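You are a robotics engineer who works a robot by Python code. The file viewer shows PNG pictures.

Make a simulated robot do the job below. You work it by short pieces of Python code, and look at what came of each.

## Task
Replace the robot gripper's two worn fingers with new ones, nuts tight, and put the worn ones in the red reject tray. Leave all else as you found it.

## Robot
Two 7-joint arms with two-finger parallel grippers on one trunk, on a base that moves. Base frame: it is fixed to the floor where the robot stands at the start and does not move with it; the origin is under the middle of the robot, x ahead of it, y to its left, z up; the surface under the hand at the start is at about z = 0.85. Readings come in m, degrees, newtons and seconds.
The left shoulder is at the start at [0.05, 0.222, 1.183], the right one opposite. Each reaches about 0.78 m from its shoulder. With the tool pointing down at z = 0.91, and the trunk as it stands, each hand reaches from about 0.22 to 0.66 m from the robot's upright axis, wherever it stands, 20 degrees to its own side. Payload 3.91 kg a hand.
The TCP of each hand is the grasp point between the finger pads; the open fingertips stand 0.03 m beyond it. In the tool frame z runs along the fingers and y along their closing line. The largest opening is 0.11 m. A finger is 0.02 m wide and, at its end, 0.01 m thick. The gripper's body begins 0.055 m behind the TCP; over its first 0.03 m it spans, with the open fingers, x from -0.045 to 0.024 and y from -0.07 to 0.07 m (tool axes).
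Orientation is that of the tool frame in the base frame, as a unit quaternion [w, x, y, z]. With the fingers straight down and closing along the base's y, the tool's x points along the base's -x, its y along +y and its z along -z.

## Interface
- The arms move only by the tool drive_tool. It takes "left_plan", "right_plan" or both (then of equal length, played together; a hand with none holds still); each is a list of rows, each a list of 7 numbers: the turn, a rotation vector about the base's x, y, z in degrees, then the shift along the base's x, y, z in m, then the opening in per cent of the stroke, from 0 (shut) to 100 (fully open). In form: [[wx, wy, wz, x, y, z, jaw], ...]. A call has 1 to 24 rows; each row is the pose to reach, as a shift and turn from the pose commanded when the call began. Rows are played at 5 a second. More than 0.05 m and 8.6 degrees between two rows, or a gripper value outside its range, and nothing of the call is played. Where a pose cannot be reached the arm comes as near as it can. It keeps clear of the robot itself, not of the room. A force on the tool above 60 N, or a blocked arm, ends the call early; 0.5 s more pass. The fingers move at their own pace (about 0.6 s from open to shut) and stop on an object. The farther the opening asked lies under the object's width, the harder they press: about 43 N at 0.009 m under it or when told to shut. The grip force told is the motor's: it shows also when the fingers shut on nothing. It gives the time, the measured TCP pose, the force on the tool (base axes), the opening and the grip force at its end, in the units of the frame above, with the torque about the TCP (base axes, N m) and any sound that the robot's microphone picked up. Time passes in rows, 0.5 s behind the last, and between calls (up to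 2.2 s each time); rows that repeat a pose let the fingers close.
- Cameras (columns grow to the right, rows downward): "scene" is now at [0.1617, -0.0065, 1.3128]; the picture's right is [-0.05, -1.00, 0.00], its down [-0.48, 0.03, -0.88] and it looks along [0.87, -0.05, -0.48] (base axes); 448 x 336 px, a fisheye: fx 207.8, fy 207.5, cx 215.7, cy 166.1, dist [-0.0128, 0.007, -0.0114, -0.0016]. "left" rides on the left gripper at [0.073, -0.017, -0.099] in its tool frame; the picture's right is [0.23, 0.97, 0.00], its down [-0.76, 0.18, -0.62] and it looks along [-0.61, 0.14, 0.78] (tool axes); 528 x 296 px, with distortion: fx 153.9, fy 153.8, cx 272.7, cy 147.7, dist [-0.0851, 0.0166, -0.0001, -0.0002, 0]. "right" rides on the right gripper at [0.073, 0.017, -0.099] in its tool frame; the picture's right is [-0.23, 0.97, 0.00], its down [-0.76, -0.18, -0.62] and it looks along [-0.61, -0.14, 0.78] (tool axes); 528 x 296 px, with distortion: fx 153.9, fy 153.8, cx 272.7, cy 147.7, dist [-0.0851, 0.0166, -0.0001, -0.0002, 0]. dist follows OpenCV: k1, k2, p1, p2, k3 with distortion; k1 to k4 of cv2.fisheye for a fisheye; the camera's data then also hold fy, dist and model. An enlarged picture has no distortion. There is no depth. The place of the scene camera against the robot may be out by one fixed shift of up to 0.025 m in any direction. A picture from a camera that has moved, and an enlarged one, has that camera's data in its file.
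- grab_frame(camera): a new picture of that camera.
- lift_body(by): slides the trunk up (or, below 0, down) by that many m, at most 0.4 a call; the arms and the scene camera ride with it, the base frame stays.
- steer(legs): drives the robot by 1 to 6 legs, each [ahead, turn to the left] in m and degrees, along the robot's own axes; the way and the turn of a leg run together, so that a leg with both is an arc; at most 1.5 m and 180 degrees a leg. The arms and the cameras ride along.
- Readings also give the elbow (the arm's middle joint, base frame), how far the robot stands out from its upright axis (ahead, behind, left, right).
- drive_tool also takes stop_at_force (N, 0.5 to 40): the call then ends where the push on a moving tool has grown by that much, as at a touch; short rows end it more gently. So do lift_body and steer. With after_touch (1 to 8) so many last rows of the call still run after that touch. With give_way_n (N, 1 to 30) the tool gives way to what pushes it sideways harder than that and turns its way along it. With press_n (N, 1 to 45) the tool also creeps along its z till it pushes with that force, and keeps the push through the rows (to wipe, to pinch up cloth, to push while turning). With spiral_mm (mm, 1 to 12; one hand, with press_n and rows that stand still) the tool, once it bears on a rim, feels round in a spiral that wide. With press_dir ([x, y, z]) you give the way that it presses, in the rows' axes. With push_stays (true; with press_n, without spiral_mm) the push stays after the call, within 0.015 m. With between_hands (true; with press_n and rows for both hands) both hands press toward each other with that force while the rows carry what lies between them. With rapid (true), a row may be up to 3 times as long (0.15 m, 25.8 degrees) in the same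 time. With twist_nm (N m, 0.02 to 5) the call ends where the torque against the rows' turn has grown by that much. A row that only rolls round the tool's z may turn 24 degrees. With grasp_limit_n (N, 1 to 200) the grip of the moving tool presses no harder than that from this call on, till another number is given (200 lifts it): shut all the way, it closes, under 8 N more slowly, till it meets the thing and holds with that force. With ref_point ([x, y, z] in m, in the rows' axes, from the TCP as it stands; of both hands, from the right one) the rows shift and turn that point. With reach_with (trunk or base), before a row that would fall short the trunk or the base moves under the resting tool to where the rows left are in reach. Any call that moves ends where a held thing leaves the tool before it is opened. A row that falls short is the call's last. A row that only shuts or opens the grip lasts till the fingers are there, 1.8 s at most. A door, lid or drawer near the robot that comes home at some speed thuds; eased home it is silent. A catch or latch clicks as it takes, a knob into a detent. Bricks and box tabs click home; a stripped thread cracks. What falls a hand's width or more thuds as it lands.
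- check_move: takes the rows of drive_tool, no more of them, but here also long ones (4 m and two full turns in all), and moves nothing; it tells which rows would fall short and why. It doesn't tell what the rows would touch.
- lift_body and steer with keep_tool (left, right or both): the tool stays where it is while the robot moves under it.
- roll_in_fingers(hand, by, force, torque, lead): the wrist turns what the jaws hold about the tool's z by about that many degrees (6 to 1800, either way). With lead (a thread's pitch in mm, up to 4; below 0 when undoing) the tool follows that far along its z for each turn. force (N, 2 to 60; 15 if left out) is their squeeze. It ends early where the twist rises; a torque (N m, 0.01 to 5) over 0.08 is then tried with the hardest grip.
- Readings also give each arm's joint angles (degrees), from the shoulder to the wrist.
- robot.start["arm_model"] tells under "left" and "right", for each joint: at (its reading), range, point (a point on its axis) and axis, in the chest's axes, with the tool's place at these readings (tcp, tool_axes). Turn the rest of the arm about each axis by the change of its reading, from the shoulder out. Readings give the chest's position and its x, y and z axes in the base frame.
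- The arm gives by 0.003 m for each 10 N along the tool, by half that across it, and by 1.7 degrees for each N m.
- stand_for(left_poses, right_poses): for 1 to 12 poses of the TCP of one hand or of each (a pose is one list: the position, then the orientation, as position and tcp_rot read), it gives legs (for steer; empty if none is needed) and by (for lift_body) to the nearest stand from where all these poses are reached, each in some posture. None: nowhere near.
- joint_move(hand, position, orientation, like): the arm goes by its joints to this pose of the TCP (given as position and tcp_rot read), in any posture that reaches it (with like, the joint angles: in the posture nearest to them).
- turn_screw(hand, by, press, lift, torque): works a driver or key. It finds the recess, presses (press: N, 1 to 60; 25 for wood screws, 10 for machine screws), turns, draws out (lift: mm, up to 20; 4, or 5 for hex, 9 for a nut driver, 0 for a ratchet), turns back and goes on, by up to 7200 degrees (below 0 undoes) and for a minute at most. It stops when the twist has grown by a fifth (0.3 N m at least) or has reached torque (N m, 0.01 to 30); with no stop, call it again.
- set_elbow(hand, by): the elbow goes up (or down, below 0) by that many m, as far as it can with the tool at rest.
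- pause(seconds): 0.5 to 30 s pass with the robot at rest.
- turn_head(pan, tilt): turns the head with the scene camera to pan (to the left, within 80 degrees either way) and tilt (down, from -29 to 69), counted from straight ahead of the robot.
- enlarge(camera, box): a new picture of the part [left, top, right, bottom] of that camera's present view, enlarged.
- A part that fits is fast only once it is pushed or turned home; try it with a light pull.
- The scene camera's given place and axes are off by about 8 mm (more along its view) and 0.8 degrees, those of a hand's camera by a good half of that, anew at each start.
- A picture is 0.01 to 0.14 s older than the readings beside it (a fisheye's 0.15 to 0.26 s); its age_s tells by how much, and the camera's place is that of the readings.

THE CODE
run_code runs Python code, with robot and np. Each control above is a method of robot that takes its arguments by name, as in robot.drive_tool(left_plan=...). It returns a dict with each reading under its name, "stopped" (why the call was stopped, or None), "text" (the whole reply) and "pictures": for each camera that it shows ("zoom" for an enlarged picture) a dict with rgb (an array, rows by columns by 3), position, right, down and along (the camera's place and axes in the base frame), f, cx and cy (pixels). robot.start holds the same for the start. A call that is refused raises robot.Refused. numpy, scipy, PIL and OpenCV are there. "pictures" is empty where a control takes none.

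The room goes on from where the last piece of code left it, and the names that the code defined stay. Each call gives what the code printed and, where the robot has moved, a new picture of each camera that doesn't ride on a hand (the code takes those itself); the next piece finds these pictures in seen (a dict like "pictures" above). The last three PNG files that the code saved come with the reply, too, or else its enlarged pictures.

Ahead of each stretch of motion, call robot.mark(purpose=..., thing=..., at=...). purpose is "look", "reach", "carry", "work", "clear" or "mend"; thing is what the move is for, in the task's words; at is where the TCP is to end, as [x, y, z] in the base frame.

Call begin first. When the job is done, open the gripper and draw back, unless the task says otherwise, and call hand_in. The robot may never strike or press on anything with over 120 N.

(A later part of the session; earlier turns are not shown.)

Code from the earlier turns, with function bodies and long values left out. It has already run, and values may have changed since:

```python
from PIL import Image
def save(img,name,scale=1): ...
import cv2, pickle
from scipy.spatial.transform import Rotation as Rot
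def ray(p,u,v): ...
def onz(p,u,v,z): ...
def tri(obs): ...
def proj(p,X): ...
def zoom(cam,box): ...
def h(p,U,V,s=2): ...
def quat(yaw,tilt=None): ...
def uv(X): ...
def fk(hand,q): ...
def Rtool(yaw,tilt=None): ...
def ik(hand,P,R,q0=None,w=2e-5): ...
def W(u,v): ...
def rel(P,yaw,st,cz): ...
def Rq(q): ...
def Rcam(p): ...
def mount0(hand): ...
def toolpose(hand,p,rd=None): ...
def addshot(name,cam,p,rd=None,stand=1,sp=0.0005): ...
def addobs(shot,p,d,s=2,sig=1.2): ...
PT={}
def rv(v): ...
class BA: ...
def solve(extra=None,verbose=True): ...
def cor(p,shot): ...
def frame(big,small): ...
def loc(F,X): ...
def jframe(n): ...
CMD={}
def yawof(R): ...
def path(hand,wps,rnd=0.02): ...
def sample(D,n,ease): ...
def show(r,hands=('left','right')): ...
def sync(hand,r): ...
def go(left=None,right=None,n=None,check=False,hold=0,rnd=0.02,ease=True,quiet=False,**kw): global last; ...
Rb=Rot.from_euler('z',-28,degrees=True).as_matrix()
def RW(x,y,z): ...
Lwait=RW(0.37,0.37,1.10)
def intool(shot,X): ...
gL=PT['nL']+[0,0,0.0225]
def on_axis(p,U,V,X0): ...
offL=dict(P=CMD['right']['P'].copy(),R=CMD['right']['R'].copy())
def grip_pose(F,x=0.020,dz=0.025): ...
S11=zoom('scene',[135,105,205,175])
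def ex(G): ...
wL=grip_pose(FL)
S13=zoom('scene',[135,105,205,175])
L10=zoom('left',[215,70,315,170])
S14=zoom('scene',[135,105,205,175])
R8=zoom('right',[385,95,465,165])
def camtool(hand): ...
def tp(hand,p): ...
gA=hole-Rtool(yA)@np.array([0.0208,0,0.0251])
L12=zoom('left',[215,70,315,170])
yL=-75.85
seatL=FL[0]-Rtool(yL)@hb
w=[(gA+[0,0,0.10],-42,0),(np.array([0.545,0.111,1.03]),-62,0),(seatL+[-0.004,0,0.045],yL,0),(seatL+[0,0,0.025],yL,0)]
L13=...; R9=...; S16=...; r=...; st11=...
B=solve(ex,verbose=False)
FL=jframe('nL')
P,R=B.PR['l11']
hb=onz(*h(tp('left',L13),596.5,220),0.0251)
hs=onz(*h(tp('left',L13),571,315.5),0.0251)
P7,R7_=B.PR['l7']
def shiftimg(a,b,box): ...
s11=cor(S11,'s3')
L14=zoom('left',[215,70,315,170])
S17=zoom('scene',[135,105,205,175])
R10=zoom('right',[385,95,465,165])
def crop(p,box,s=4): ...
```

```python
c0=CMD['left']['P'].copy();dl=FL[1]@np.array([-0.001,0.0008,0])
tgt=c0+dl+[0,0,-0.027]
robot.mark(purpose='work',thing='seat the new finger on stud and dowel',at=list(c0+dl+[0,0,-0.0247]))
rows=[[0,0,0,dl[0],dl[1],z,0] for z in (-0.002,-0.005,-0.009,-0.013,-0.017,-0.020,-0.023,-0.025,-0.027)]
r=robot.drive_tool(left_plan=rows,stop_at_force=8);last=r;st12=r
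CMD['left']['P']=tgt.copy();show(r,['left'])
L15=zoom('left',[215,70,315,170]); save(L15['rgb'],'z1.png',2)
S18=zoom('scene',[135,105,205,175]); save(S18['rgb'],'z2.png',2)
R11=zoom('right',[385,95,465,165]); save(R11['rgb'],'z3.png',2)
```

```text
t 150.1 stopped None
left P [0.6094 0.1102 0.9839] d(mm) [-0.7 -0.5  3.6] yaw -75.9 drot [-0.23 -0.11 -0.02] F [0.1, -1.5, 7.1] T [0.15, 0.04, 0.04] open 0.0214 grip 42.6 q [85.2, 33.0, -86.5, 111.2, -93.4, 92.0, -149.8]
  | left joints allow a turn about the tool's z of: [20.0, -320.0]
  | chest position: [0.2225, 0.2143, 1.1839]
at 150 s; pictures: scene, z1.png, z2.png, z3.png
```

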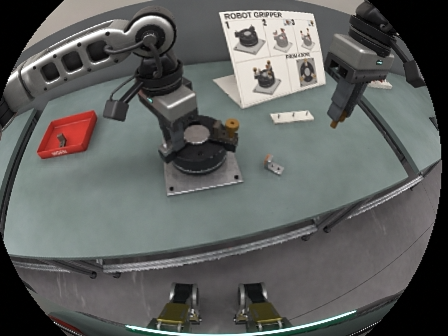

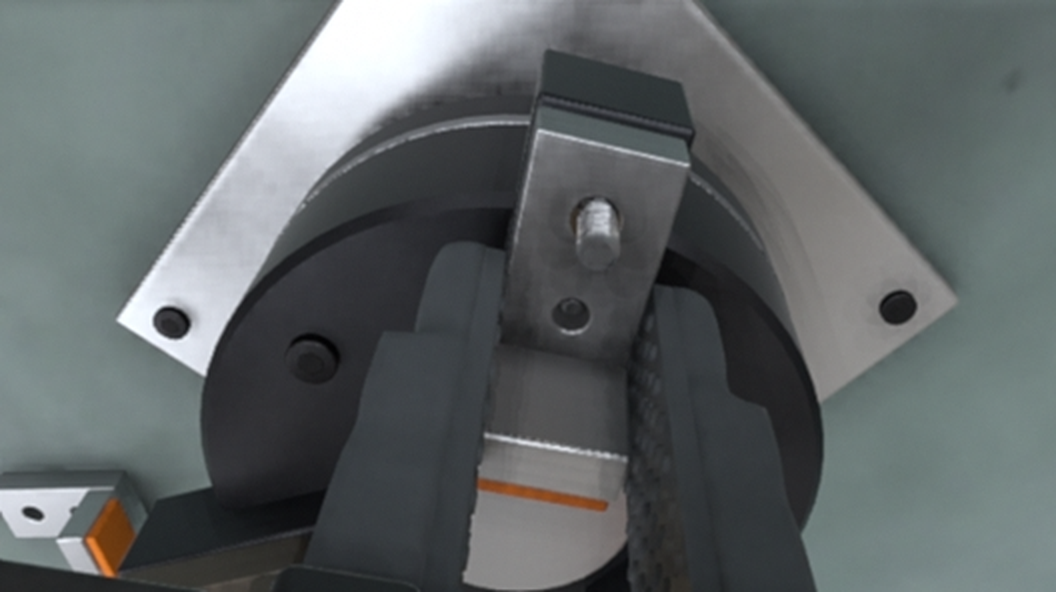

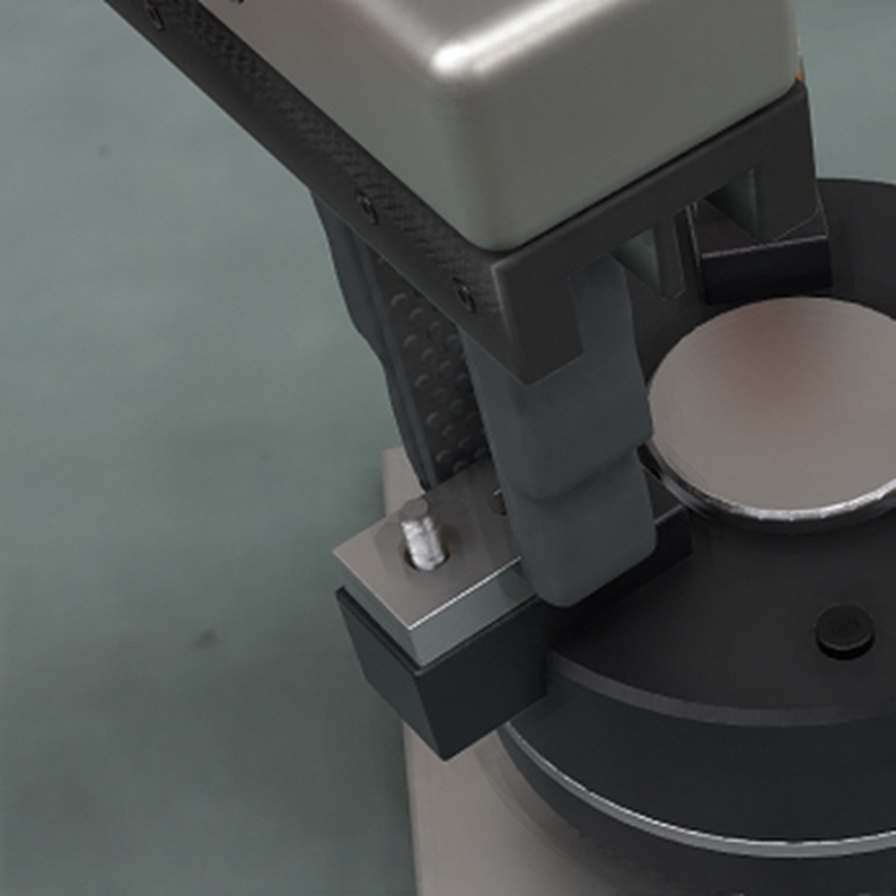

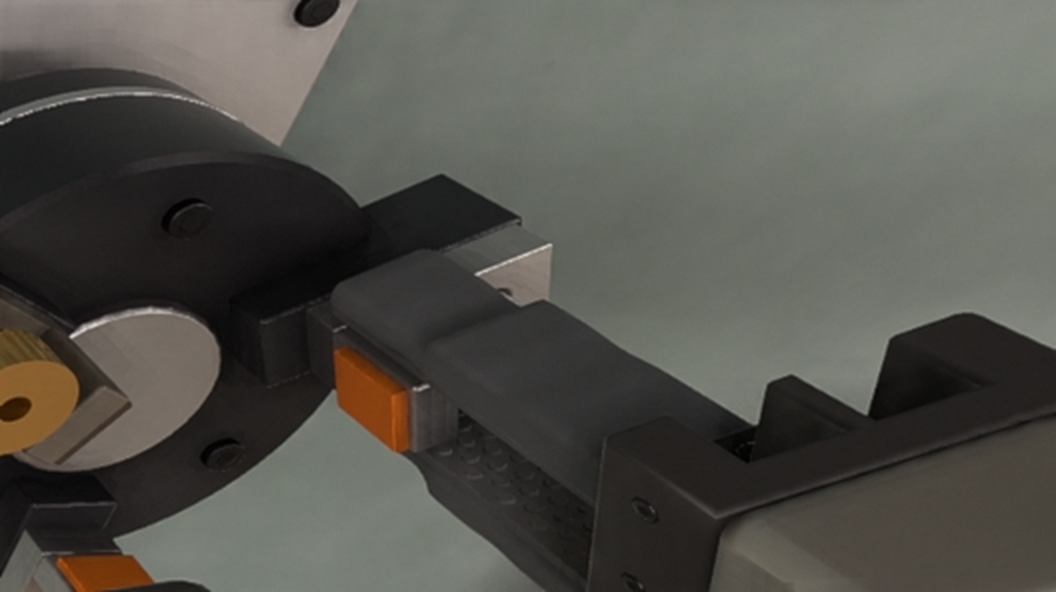

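```python
c=CMD['left']['P'].copy()
robot.mark(purpose='clear',thing='new finger on the left jaw',at=list(Lwait))
r=go(left=[(c+[0,0,0.0015],None,0.042)],n=1,quiet=True)
r=go(left=[(c+[0,0,0.05],None,0.045)],n=2,quiet=True)
preN=offL['P']+[0,0,0.009]
robot.mark(purpose='carry',thing='nut back onto the left stud',at=list(offL['P']))
r=go(left=[(wL+[0.02,0.06,0.09],-66,0.045),(Lwait,-28,0.045)],right=[(RW(0.37,-0.05,1.09),10,0),(offL['P']+[-0.004,-0.006,0.055],28,0),(preN,offL['R'],0)],n=13,rnd=0.014,hold=1)
st13=r
R12=zoom('right',[225,95,325,195]); save(R12['rgb'],'z1.png',2)
S19=zoom('scene',[135,105,205,175]); save(S19['rgb'],'z2.png',2)
L16=zoom('left',[25,35,105,95]); save(L16['rgb'],'z3.png',2)
```

```text
t 155.0 stopped None
left P [0.7227 0.368  1.1022] d(mm) [-2.   1.   2.2] yaw -28.5 drot [-0.17 -0.19 -0.49] F [0.3, -0.3, 0.2] T [0.01, 0.04, -0.01] open 0.0448 grip 0.1 q [95.4, 77.6, -75.4, 110.6, -81.7, 107.9, -145.9]
right P [0.6064 0.1281 1.0294] d(mm) [ 1.4  0.7 -2.2] yaw 28.1 drot [0.23 0.05 0.15] F [0.7, -0.2, 0.0] T [-0.01, -0.02, -0.01] open 0.0238 grip 25.2 q [93.3, -3.6, -87.1, 83.8, -87.1, 92.8, -148.6]
  | left joints allow a turn about the tool's z of: [20.0, -310.0]
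  | right joints allow a turn about the tool's z of: [320.0, -20.0]
  | chest position: [0.2239, 0.2134, 1.1855]
at 155 s; pictures: scene, z1.png, z2.png, z3.png
```

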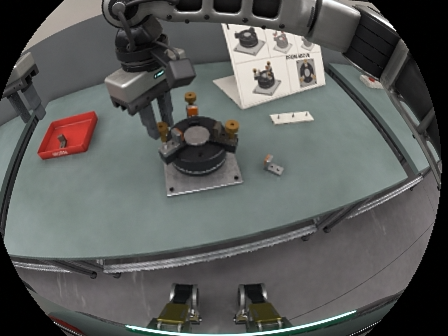

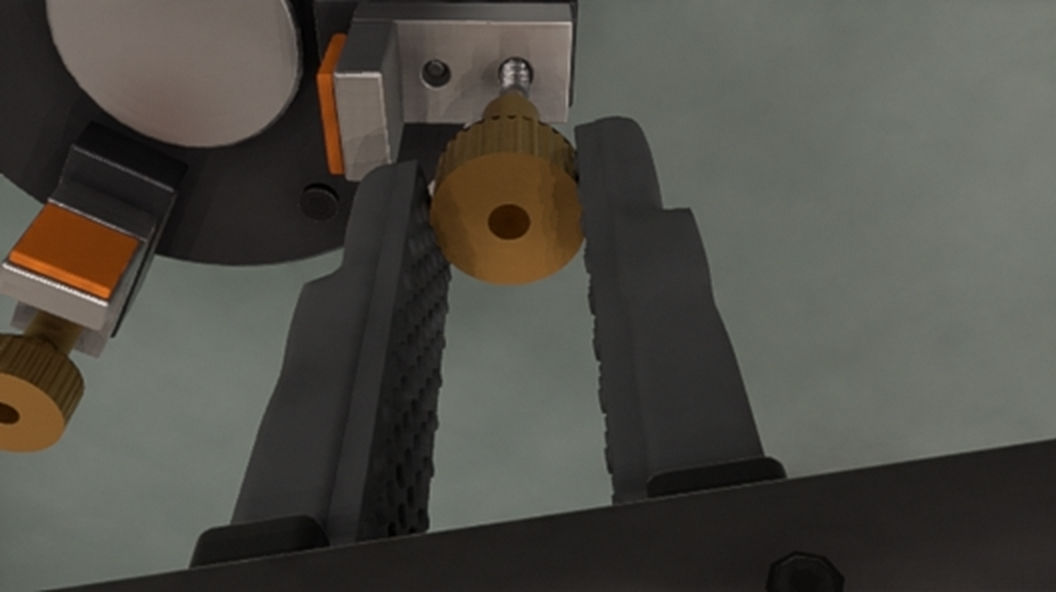

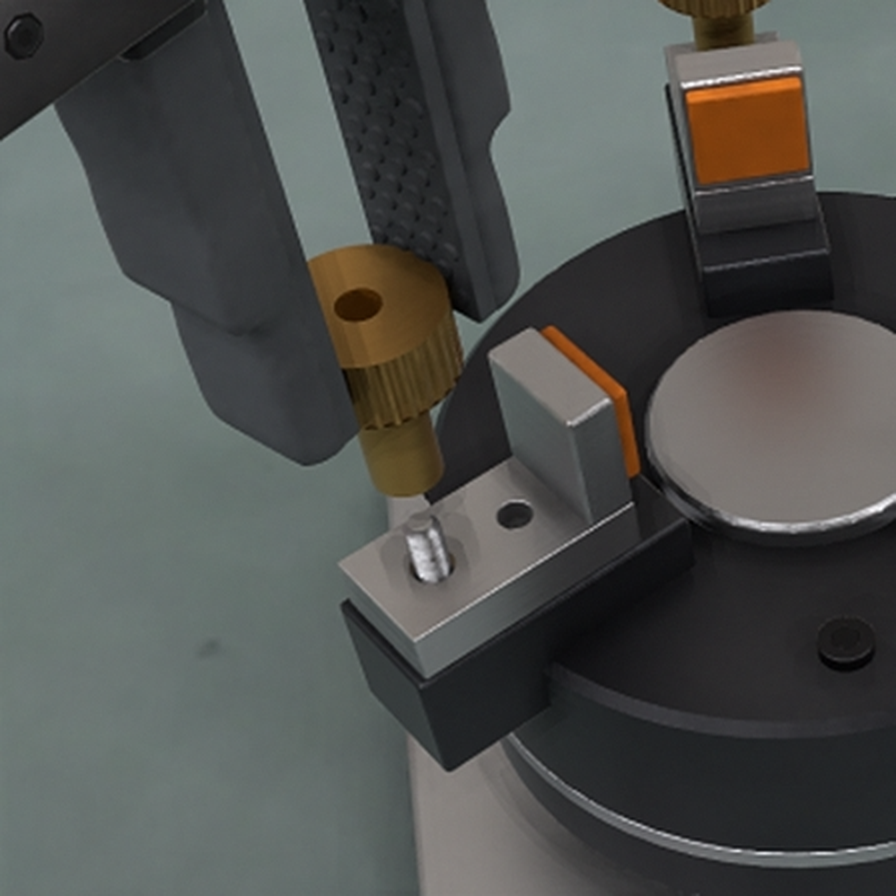

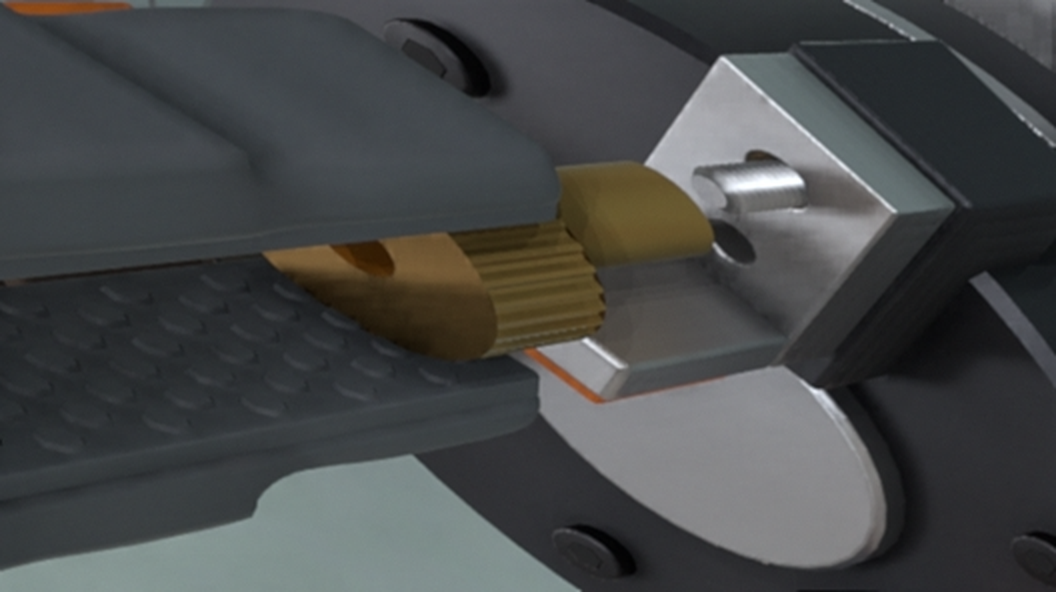

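```python
L17=zoom('left',[35,5,185,140]); save(L17['rgb'],'z1.png',2)
R13=zoom('right',[150,20,350,170]); save(R13['rgb'],'z2.png',2)
def quickcam(hand,p):
    # camera pose from reading and calibrated mount
    if hand=='scene':
        m=B.x[B.ix['scene']];R=Rcam(p);C=np.array(p['position'])+Rb@B.x[B.ix['shift']]+R@m[:3];R=R@rv(m[3:])
    else:
        P,Rt=toolpose(hand,p);c,Rm=camtool(hand);C=P+Rt@c;R=Rt@Rm
    q=dict(p);q.update(position=C,right=R[:,0],down=R[:,1],along=R[:,2]);return q
def anchor(q,U,V,X):
    o,d=ray(*h(q,U,V));t=(X-o)@d;q=dict(q);q['position']=o+(X-(o+d*t));return q
def side(q,U,V,X):
    o,d=ray(*h(q,U,V));n=np.array([-d[1],d[0]]);n/=np.linalg.norm(n);return n,n@(o-X)[:2]
def offs(items):
    A=np.array([i[0] for i in items]);b=np.array([i[1] for i in items]);x=np.linalg.lstsq(A,b,rcond=None)[0];print('sides',b*1000,'res',(A@x-b)*1000);return x
sL=PT['sL']
ql=anchor(quickcam('left',L16),709,190,sL);qs=anchor(quickcam('scene',S19),419,521,sL);qr=anchor(quickcam('right',R12),515,74,FL[0])
print(1000*offs([side(ql,620,213.5,sL),side(qs,400,450,sL),side(qr,511,107,sL)]))
print(1000*offs([side(ql,362,256,sL),side(qs,358,305,sL),side(qr,508,221,sL)]))
```

```text
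sides [ 1.4928 -0.3981 -0.9045] res [-0.0044  0.0105 -0.0116]
[ 1.4093 -0.575 ]
sides [ 2.747  -0.7119 -1.4209] res [-0.0484  0.1182 -0.1295]
[ 2.5761 -0.9386]
at 155 s; pictures: z1.png, z2.png
```

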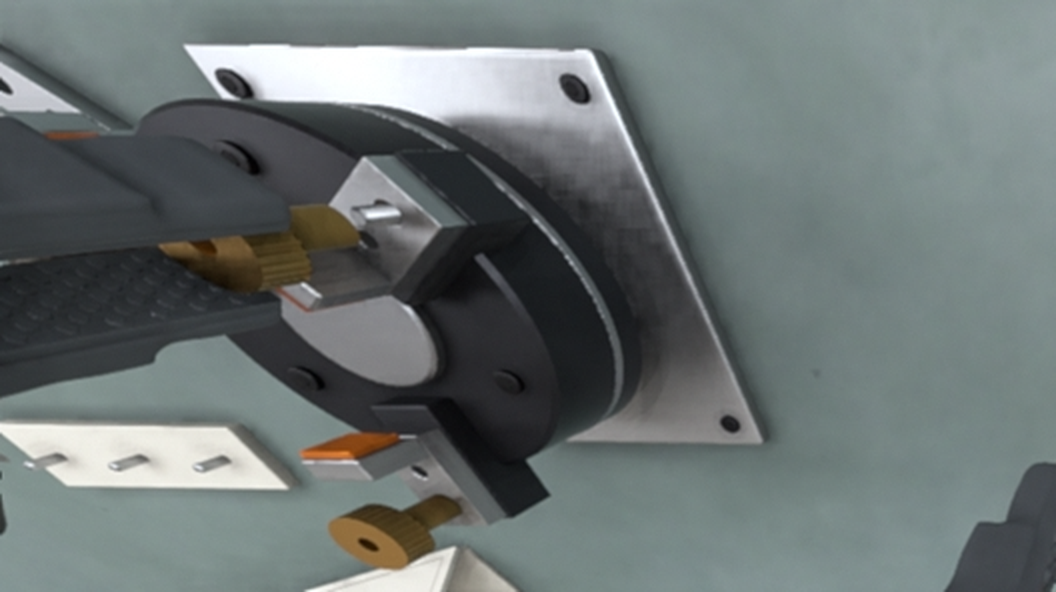

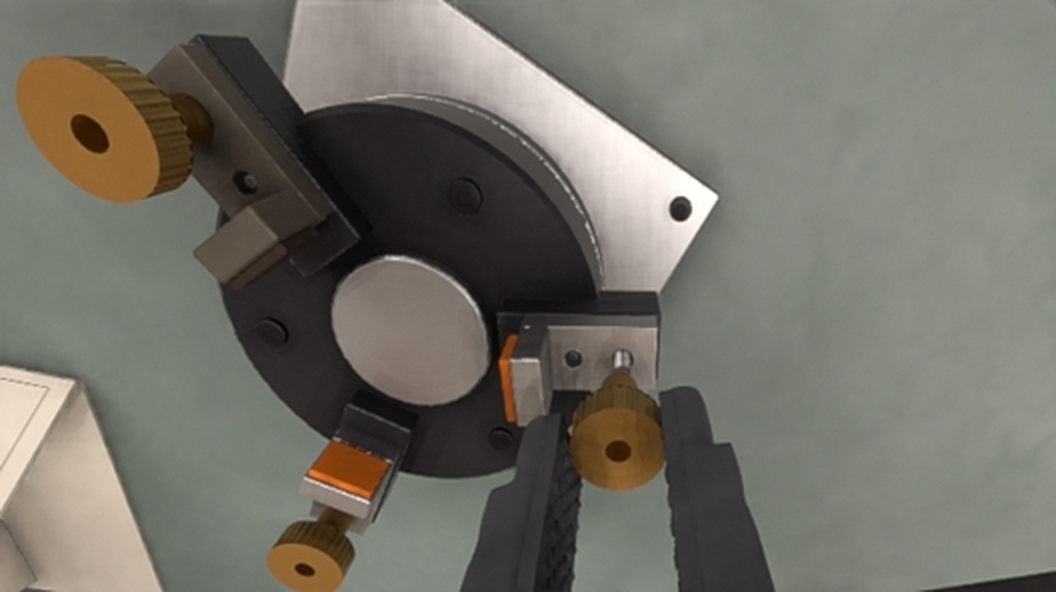

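```python
dl=np.array([-0.0014,0.00055])
rows=[[0,0,0,dl[0],dl[1],z,0] for z in (-0.001,-0.003,-0.005,-0.007,-0.009,-0.011,-0.0125,-0.014,-0.015)]
r=robot.drive_tool(right_plan=rows,stop_at_force=4);last=r;st14=r
CMD['right']['P']=CMD['right']['P']+[dl[0],dl[1],-0.015];show(r,['right'])
R14=zoom('right',[225,95,325,195]); save(R14['rgb'],'z1.png',2)
S20=zoom('scene',[135,105,205,175]); save(S20['rgb'],'z2.png',2)
L18=zoom('left',[25,35,105,95]); save(L18['rgb'],'z3.png',2)
```

```text
t 157.1 stopped None
right P [0.6034 0.1283 1.0171] d(mm) [-0.2  0.4  0.5] yaw 28.1 drot [0.23 0.05 0.15] F [0.1, 0.0, -0.4] T [-0.02, 0.03, -0.03] open 0.0237 grip 24.7 q [92.1, -3.4, -88.3, 84.5, -88.3, 91.6, -148.1]
  | right joints allow a turn about the tool's z of: [320.0, -20.0]
  | chest position: [0.2238, 0.2133, 1.1854]
at 157 s; pictures: scene, z1.png, z2.png, z3.png
```

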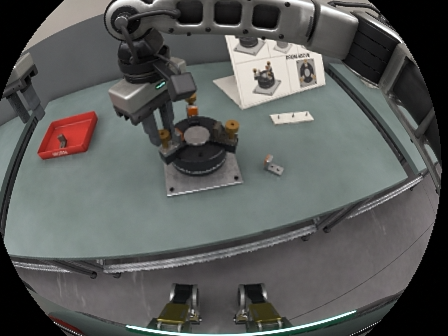

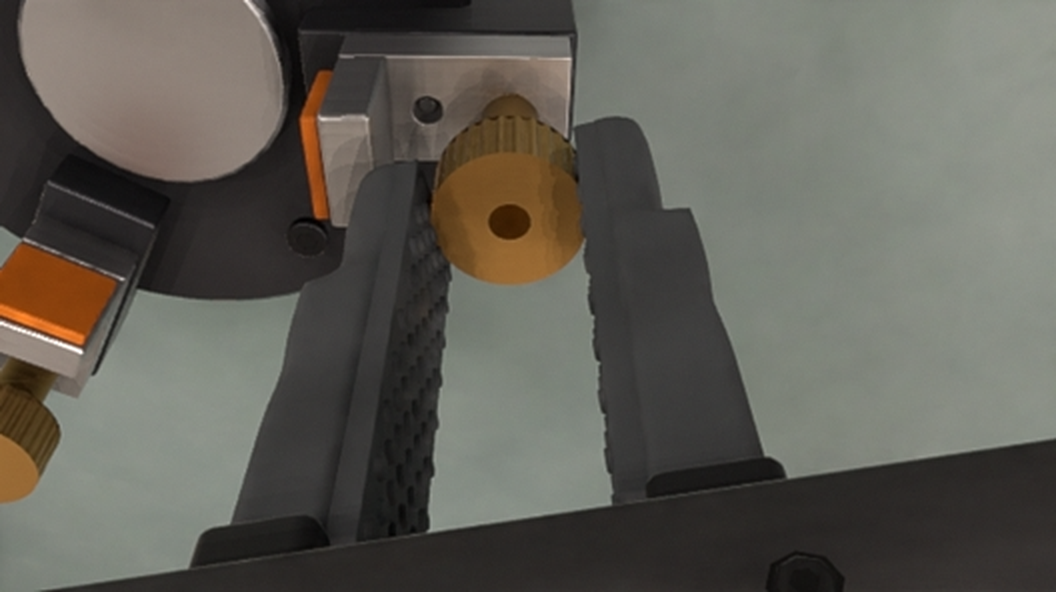

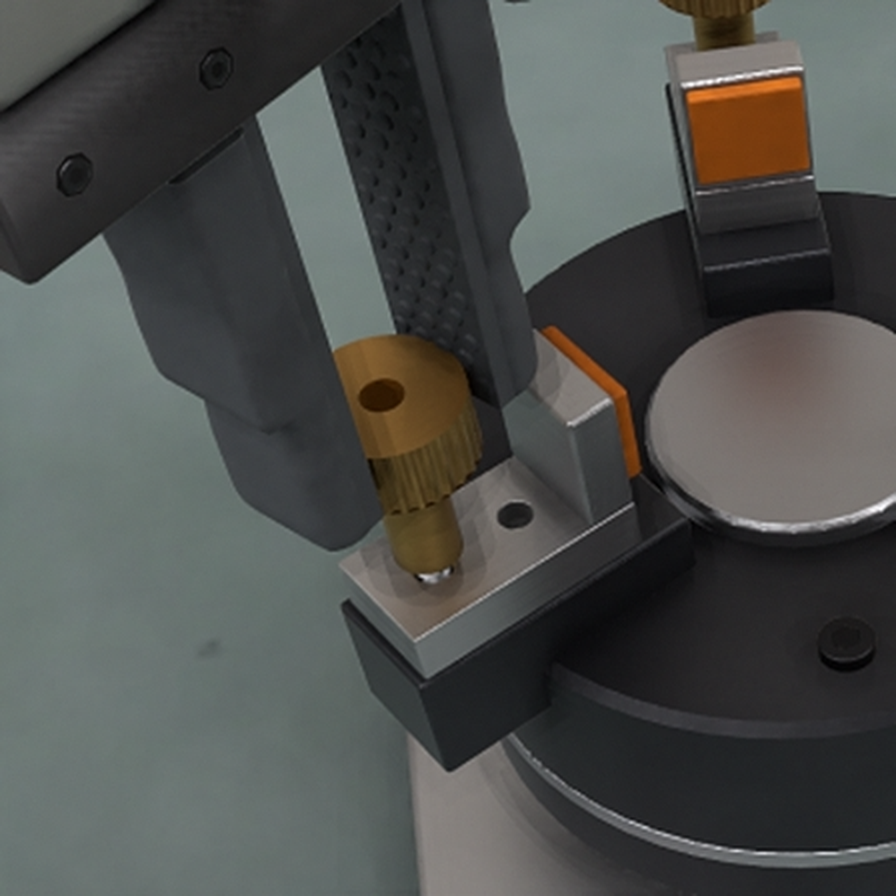

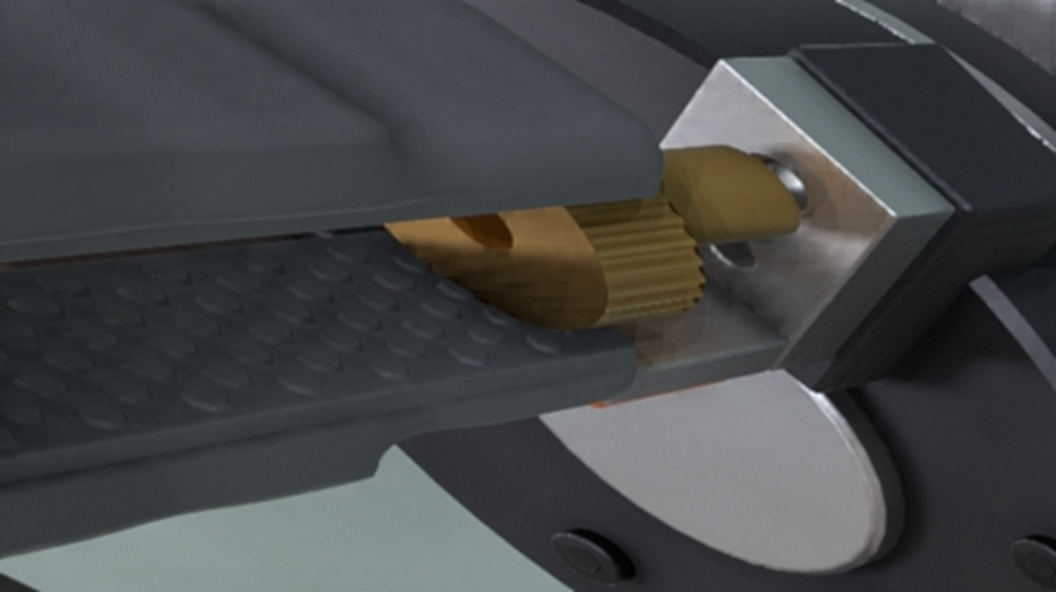

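```python
qs=anchor(quickcam('scene',S19),419,521,sL)
print('height now',on_axis(qs,381,395,PT['nL']),'before',on_axis(qs,358,305,PT['nL']), 'came off',on_axis(s11,368,351,PT['nL']))
rows=[[0,0,0,0,0,z,0] for z in (-0.0007,-0.0014,-0.0021)]
r=robot.drive_tool(right_plan=rows,stop_at_force=4);last=r
CMD['right']['P']=CMD['right']['P']+[0,0,-0.0021];show(r,['right'])
S20=zoom('scene',[135,105,205,175]); save(S20['rgb'],'z2.png',2)
```

```text
height now (np.float64(0.0038458292821429013), np.float64(4.6742382176163994e-05)) before (np.float64(0.021448082785989312), np.float64(0.0006560499458631196)) came off (np.float64(0.009948200982721181), np.float64(5.772478750369976e-05))
t 158.1 stopped stopped in row 3 (right hand): the force on the tool changed by as much as was asked; the commanded pose now lies on the row's line, as far along as the tool got
right P [0.6034 0.1283 1.0171] d(mm) [-0.2  0.4  2.6] yaw 28.1 drot [0.12 0.02 0.15] F [0.7, 0.2, 0.5] T [-0.02, -0.03, 0.0] open 0.0237 grip 24.6 q [92.1, -3.4, -88.3, 84.5, -88.3, 91.6, -148.1]
  | right joints allow a turn about the tool's z of: [320.0, -20.0]
  | chest position: [0.2238, 0.2133, 1.1854]
  | stopped in row 3 (right hand): the force on the tool changed by as much as was asked; the commanded pose now lies on the row's line, as far along as the tool got
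at 158 s; pictures: scene, z2.png
```

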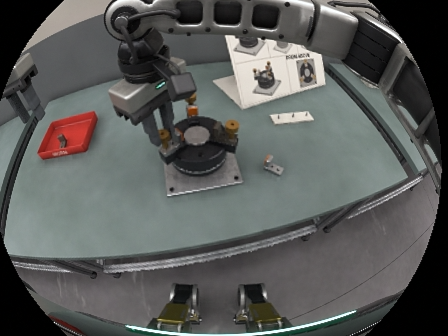

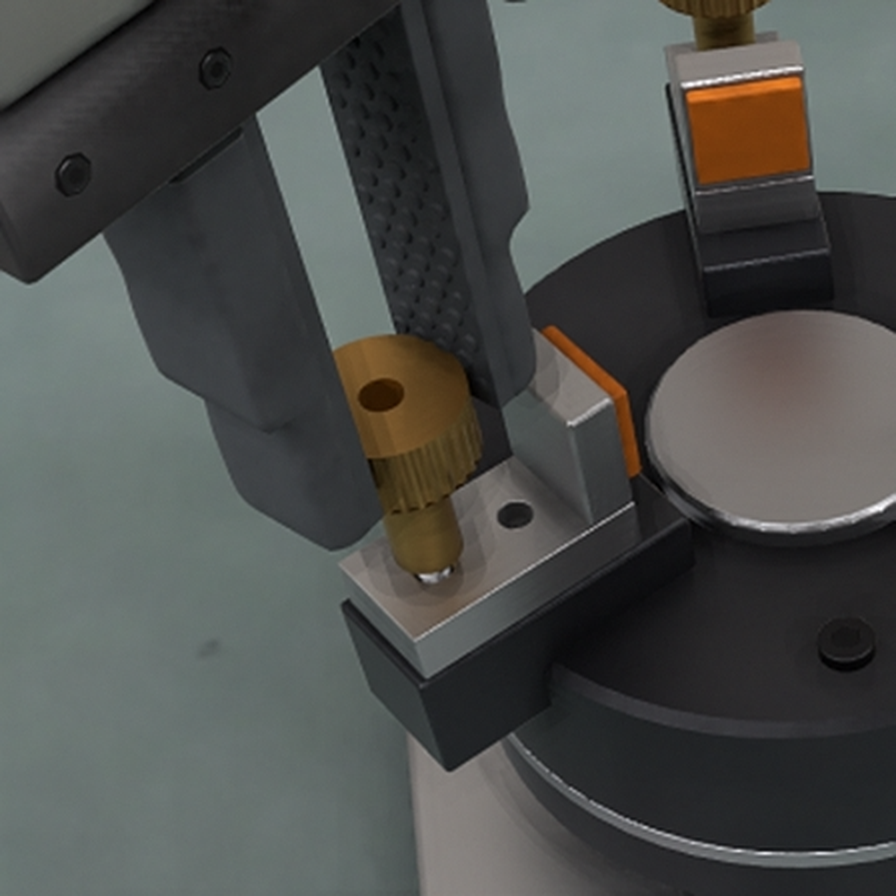

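```python
robot.mark(purpose='work',thing='tighten the nut of the left finger',at=list(gL))
r=robot.roll_in_fingers(hand='right',by=1800,force=20,torque=0.5,lead=0.85); last=r; show(r,['right'])
R15=zoom('right',[225,95,325,195]); save(R15['rgb'],'z1.png',2)
S21=zoom('scene',[135,105,205,175]); save(S21['rgb'],'z2.png',2)
L19=zoom('left',[25,35,105,95]); save(L19['rgb'],'z3.png',2)
```

```text
t 216.8 stopped None
right P [0.604  0.1285 1.014 ] d(mm) [ 0.4  0.6 -0.5] yaw 87.6 drot [ 0.57  1.09 59.59] F [0.5, -0.4, -0.5] T [-0.01, 0.0, 0.02] open 0.0376 grip 0.2 q [97.0, -4.0, -94.1, 83.4, -81.9, 86.6, 151.2]
  | chest position: [0.2238, 0.2133, 1.1855]
  | fingers rolled: 1200.0
  | strokes: 7
at 217 s; pictures: scene, z1.png, z2.png, z3.png
```

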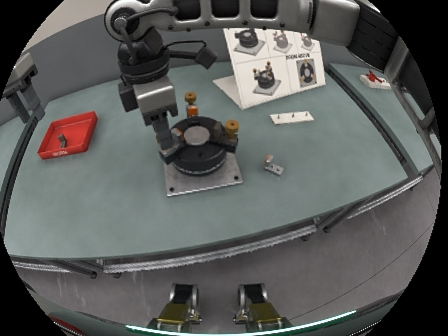

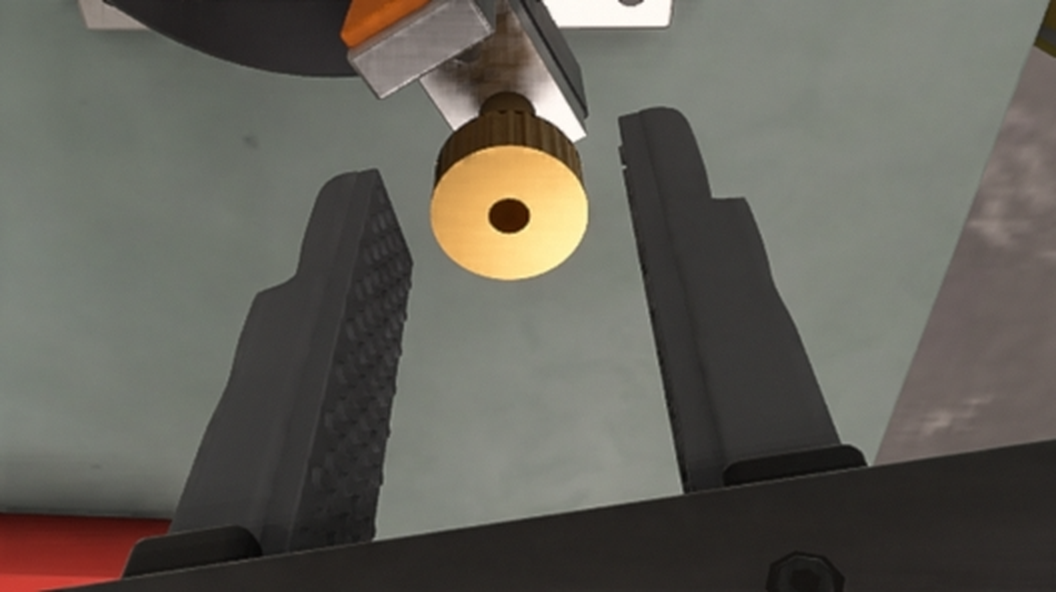

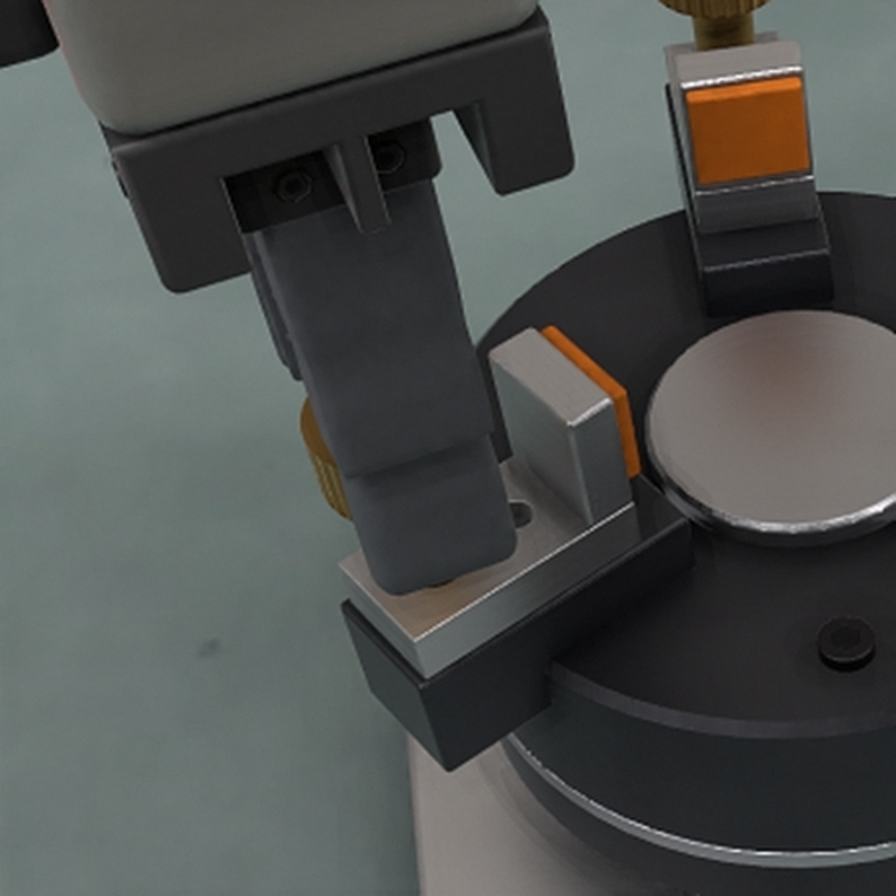

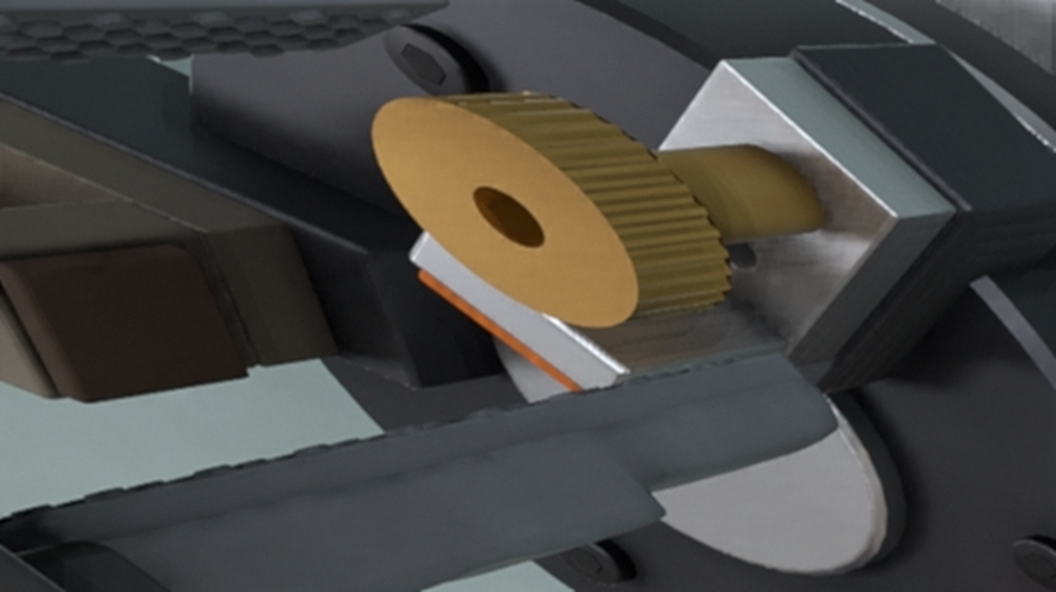

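```python
print(Rq(last['right_tcp_rot'])[:,2])
ql=anchor(quickcam('left',L19),429,63,PT['t1']); print('left height',on_axis(ql,509,216,PT['nL']))
r=robot.roll_in_fingers(hand='right',by=720,force=20,torque=0.5,lead=0.85); last=r; show(r,['right'])
R15=zoom('right',[225,95,325,195]); save(R15['rgb'],'z1.png',2)
S21=zoom('scene',[135,105,205,175]); save(S21['rgb'],'z2.png',2)
L20=zoom('left',[25,35,105,95]); save(L20['rgb'],'z3.png',2)
```

```text
[-0.0155  0.0017 -0.9999]
left height (np.float64(0.0007595497116019067), np.float64(1.921895683315769e-05))
t 279.9 stopped the twist at the wrist rose to the torque asked for
right P [0.604  0.1287 1.0135] d(mm) [ 0.4  0.8 -1. ] yaw -134.1 drot [  -0.18   -0.51 -162.07] F [-0.1, -0.4, 0.2] T [-0.01, 0.01, -0.01] open 0.0373 grip 0.1 q [94.1, -4.0, -91.0, 83.7, -85.7, 89.6, 13.6]
  | chest position: [0.2238, 0.2133, 1.1855]
  | fingers rolled: 574.0
  | strokes: 8
  | stopped: the twist at the wrist rose to the torque asked for
at 280 s; pictures: scene, z1.png, z2.png, z3.png
```

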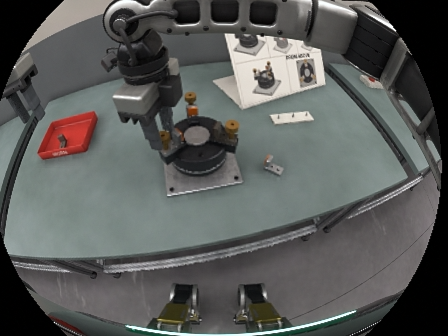

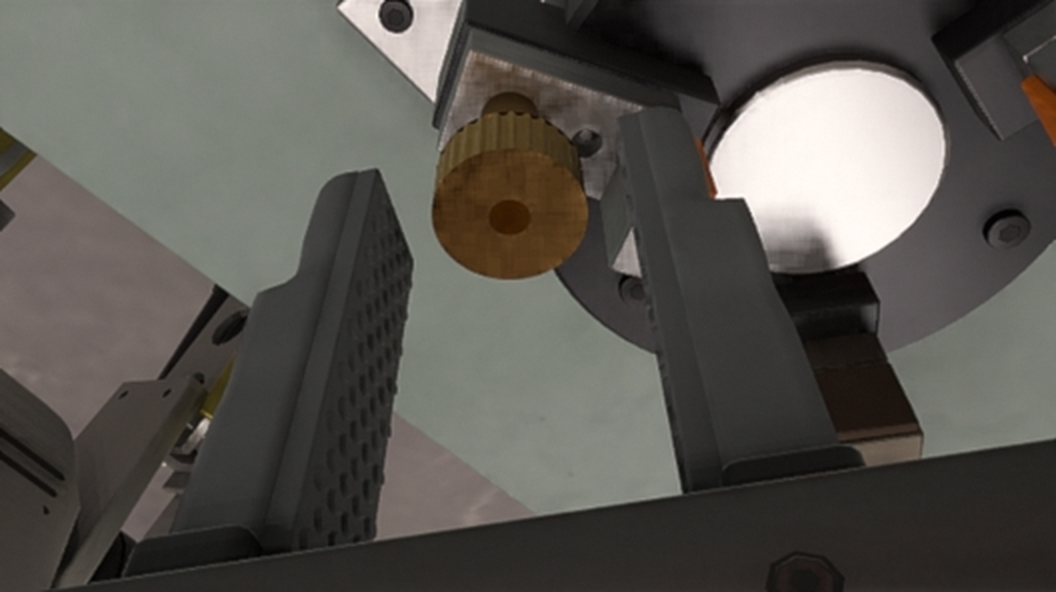

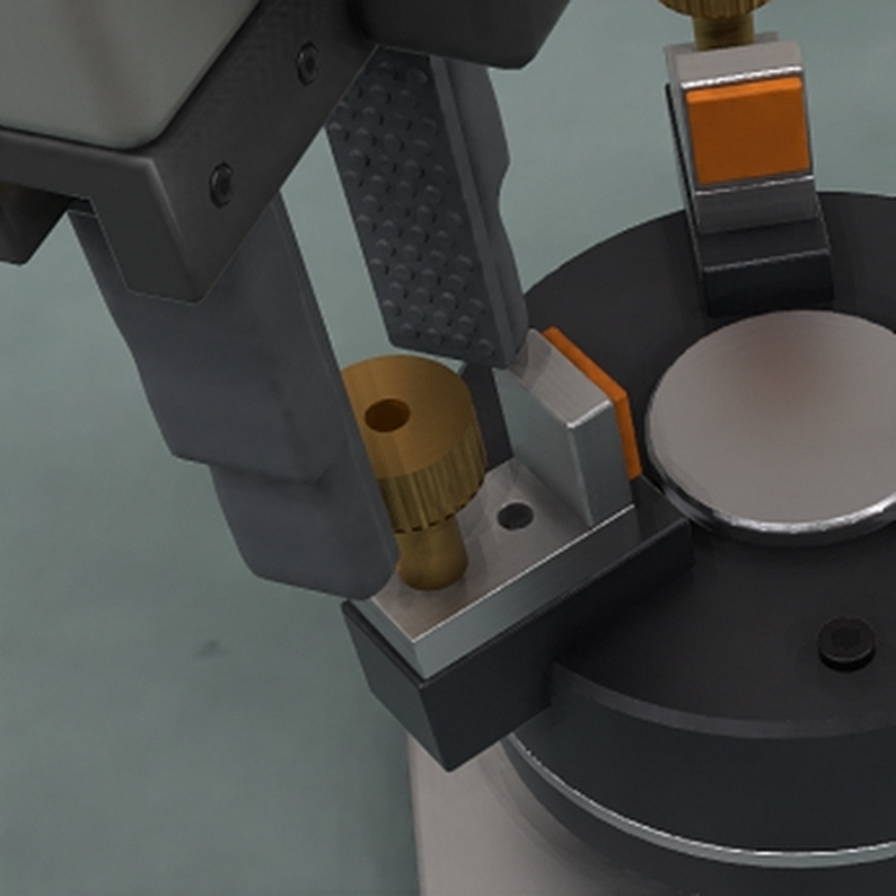

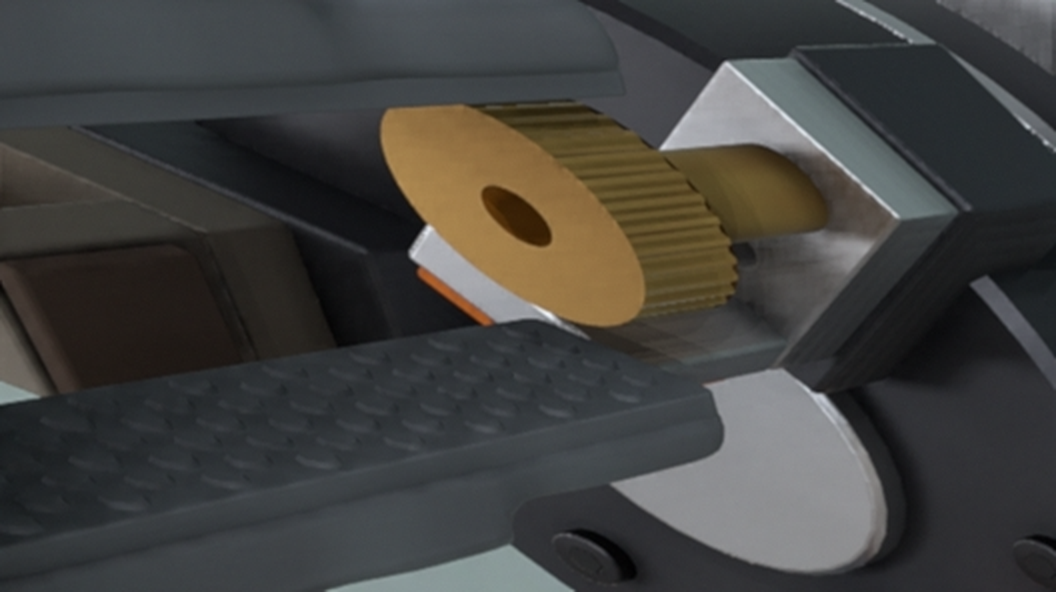

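```python
ql=anchor(quickcam('left',L20),429,63,PT['t1']); print('left height',on_axis(ql,516,215,PT['nL']), on_axis(qs,387,415,PT['nL']))
st15=last
CMD['right']['P'],CMD['right']['R']=toolpose('right',R15,st15);CMD['right']['jaw']=0.0373/0.11*100
nR=PT['nR'].copy();gR=nR+[0,0,0.0225];c=CMD['right']['P'].copy()
robot.mark(purpose='reach',thing='nut of the right worn finger',at=list(gR))
r=go(right=[(c+[0,0,0.04],-134.5,0.045),(gR+[0,0,0.04],-136,0.045),(gR+[0,0,0.022],-136,0.045)],n=8,rnd=0.01,hold=1)
st16=r
R16=zoom('right',[160,30,360,170]); save(R16['rgb'],'z1.png',2)
S22=zoom('scene',[190,90,270,170]); save(S22['rgb'],'z2.png',2)
R17=zoom('right',[225,95,325,195]); save(R17['rgb'],'z3.png',2)
```

```text
left height (np.float64(-3.8884293202703926e-05), np.float64(4.284308298251068e-05)) (np.float64(-0.0003144307152838237), np.float64(2.6889644432397866e-05))
t 282.0 stopped None
right P [0.5703 0.0066 1.0357] d(mm) [ 0.2 -0.4  0.2] yaw -136.0 drot [ 0.09 -0.21  0.05] F [0.0, 1.1, -0.1] T [0.0, 0.0, 0.03] open 0.0447 grip 0.0 q [95.2, 19.3, -88.6, 99.7, -84.8, 92.0, 8.5]
  | right joints allow a turn about the tool's z of: [160.0, -180.0]
  | chest position: [0.2238, 0.2133, 1.1855]
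at 282 s; pictures: scene, z1.png, z2.png, z3.png
```

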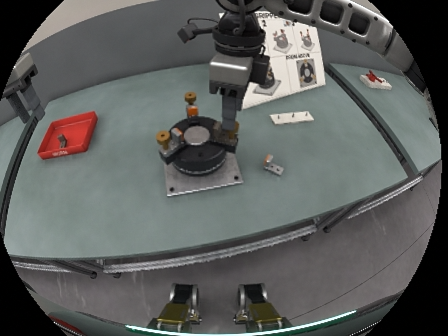

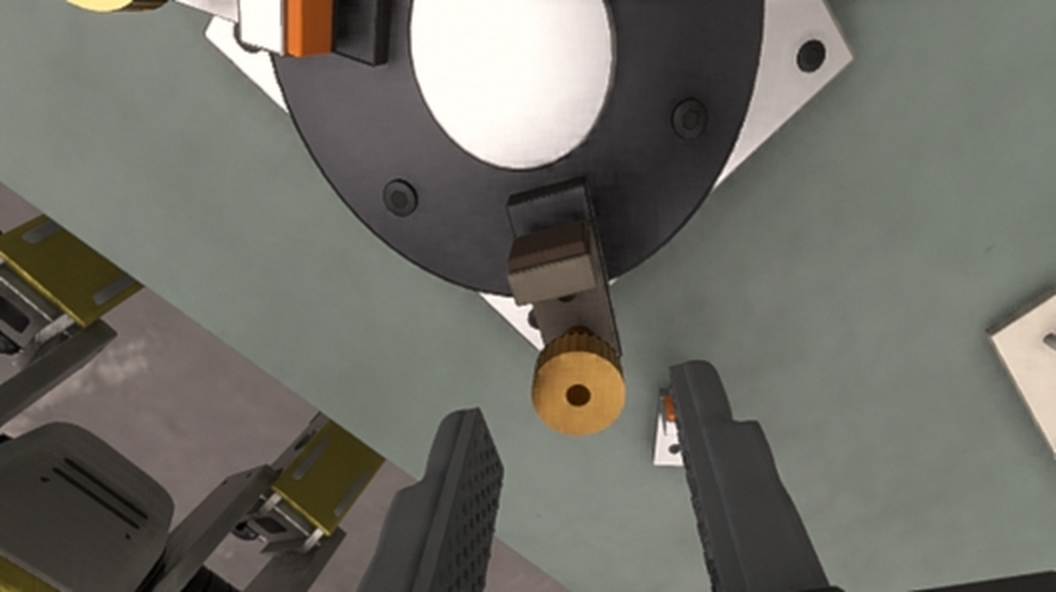

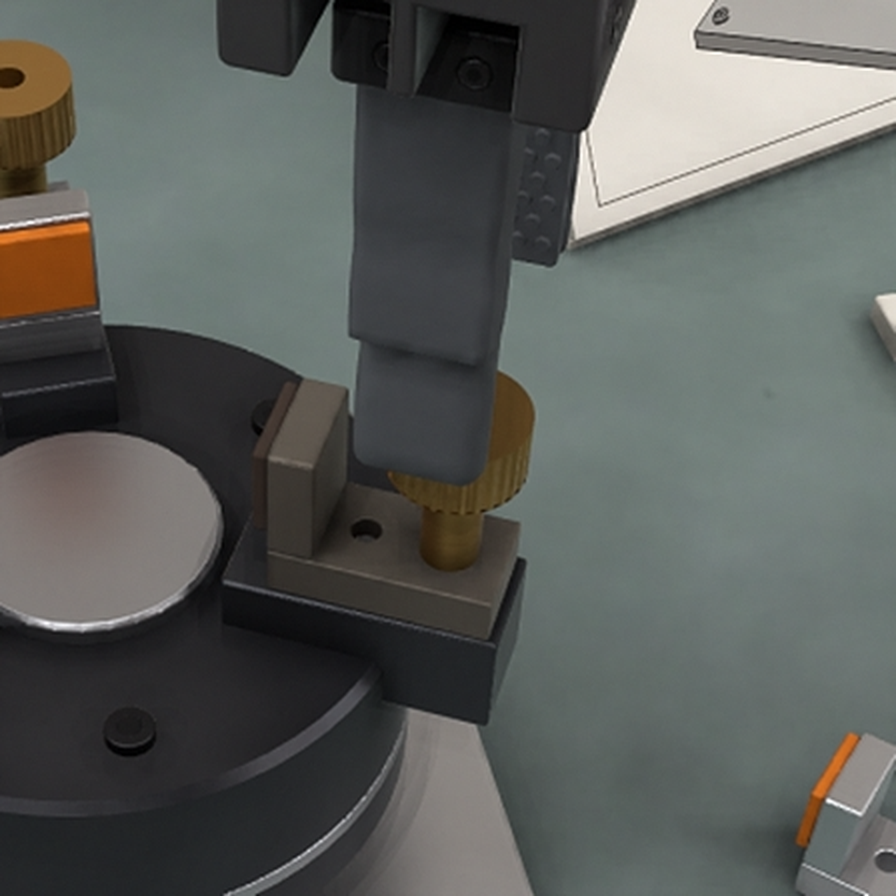

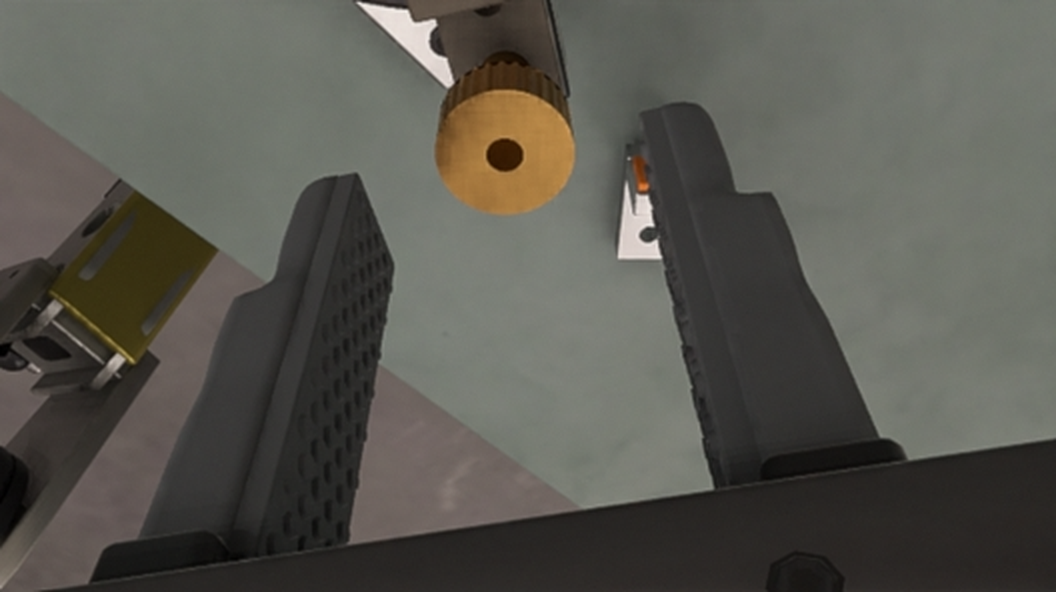

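```python
addshot('r16','right',R16,st16,sp=0.0007)
addobs('r16',R16,dict(t1=(400,198),t3=(689,118),b3=(811,56)))
addobs('r16',R17,dict(nR=(505,155),Bb=(649,234)))
B=solve(ex,verbose=False)
P,R=B.PR['r16'];print(intool('r16',PT['nR']),P,CMD['right']['P'],PT['nR'],R[:,2], 'ref',intool('r3',PT['nL']))
print(1000*onz(*h(tp('right',R17),505,155),intool('r16',PT['nR'])[2]/1000))
```

```text
[-0.4312 -0.9096 44.3183] [0.5707 0.0065 1.0354] [0.5701 0.007  1.0355] [0.57   0.007  0.9911] [ 0.0056  0.0029 -1.    ] ref [-0.299   0.0372 22.1325]
[-0.6811 -0.8834 44.3183]
at 282 s; pictures: none, as the robot has not moved
```

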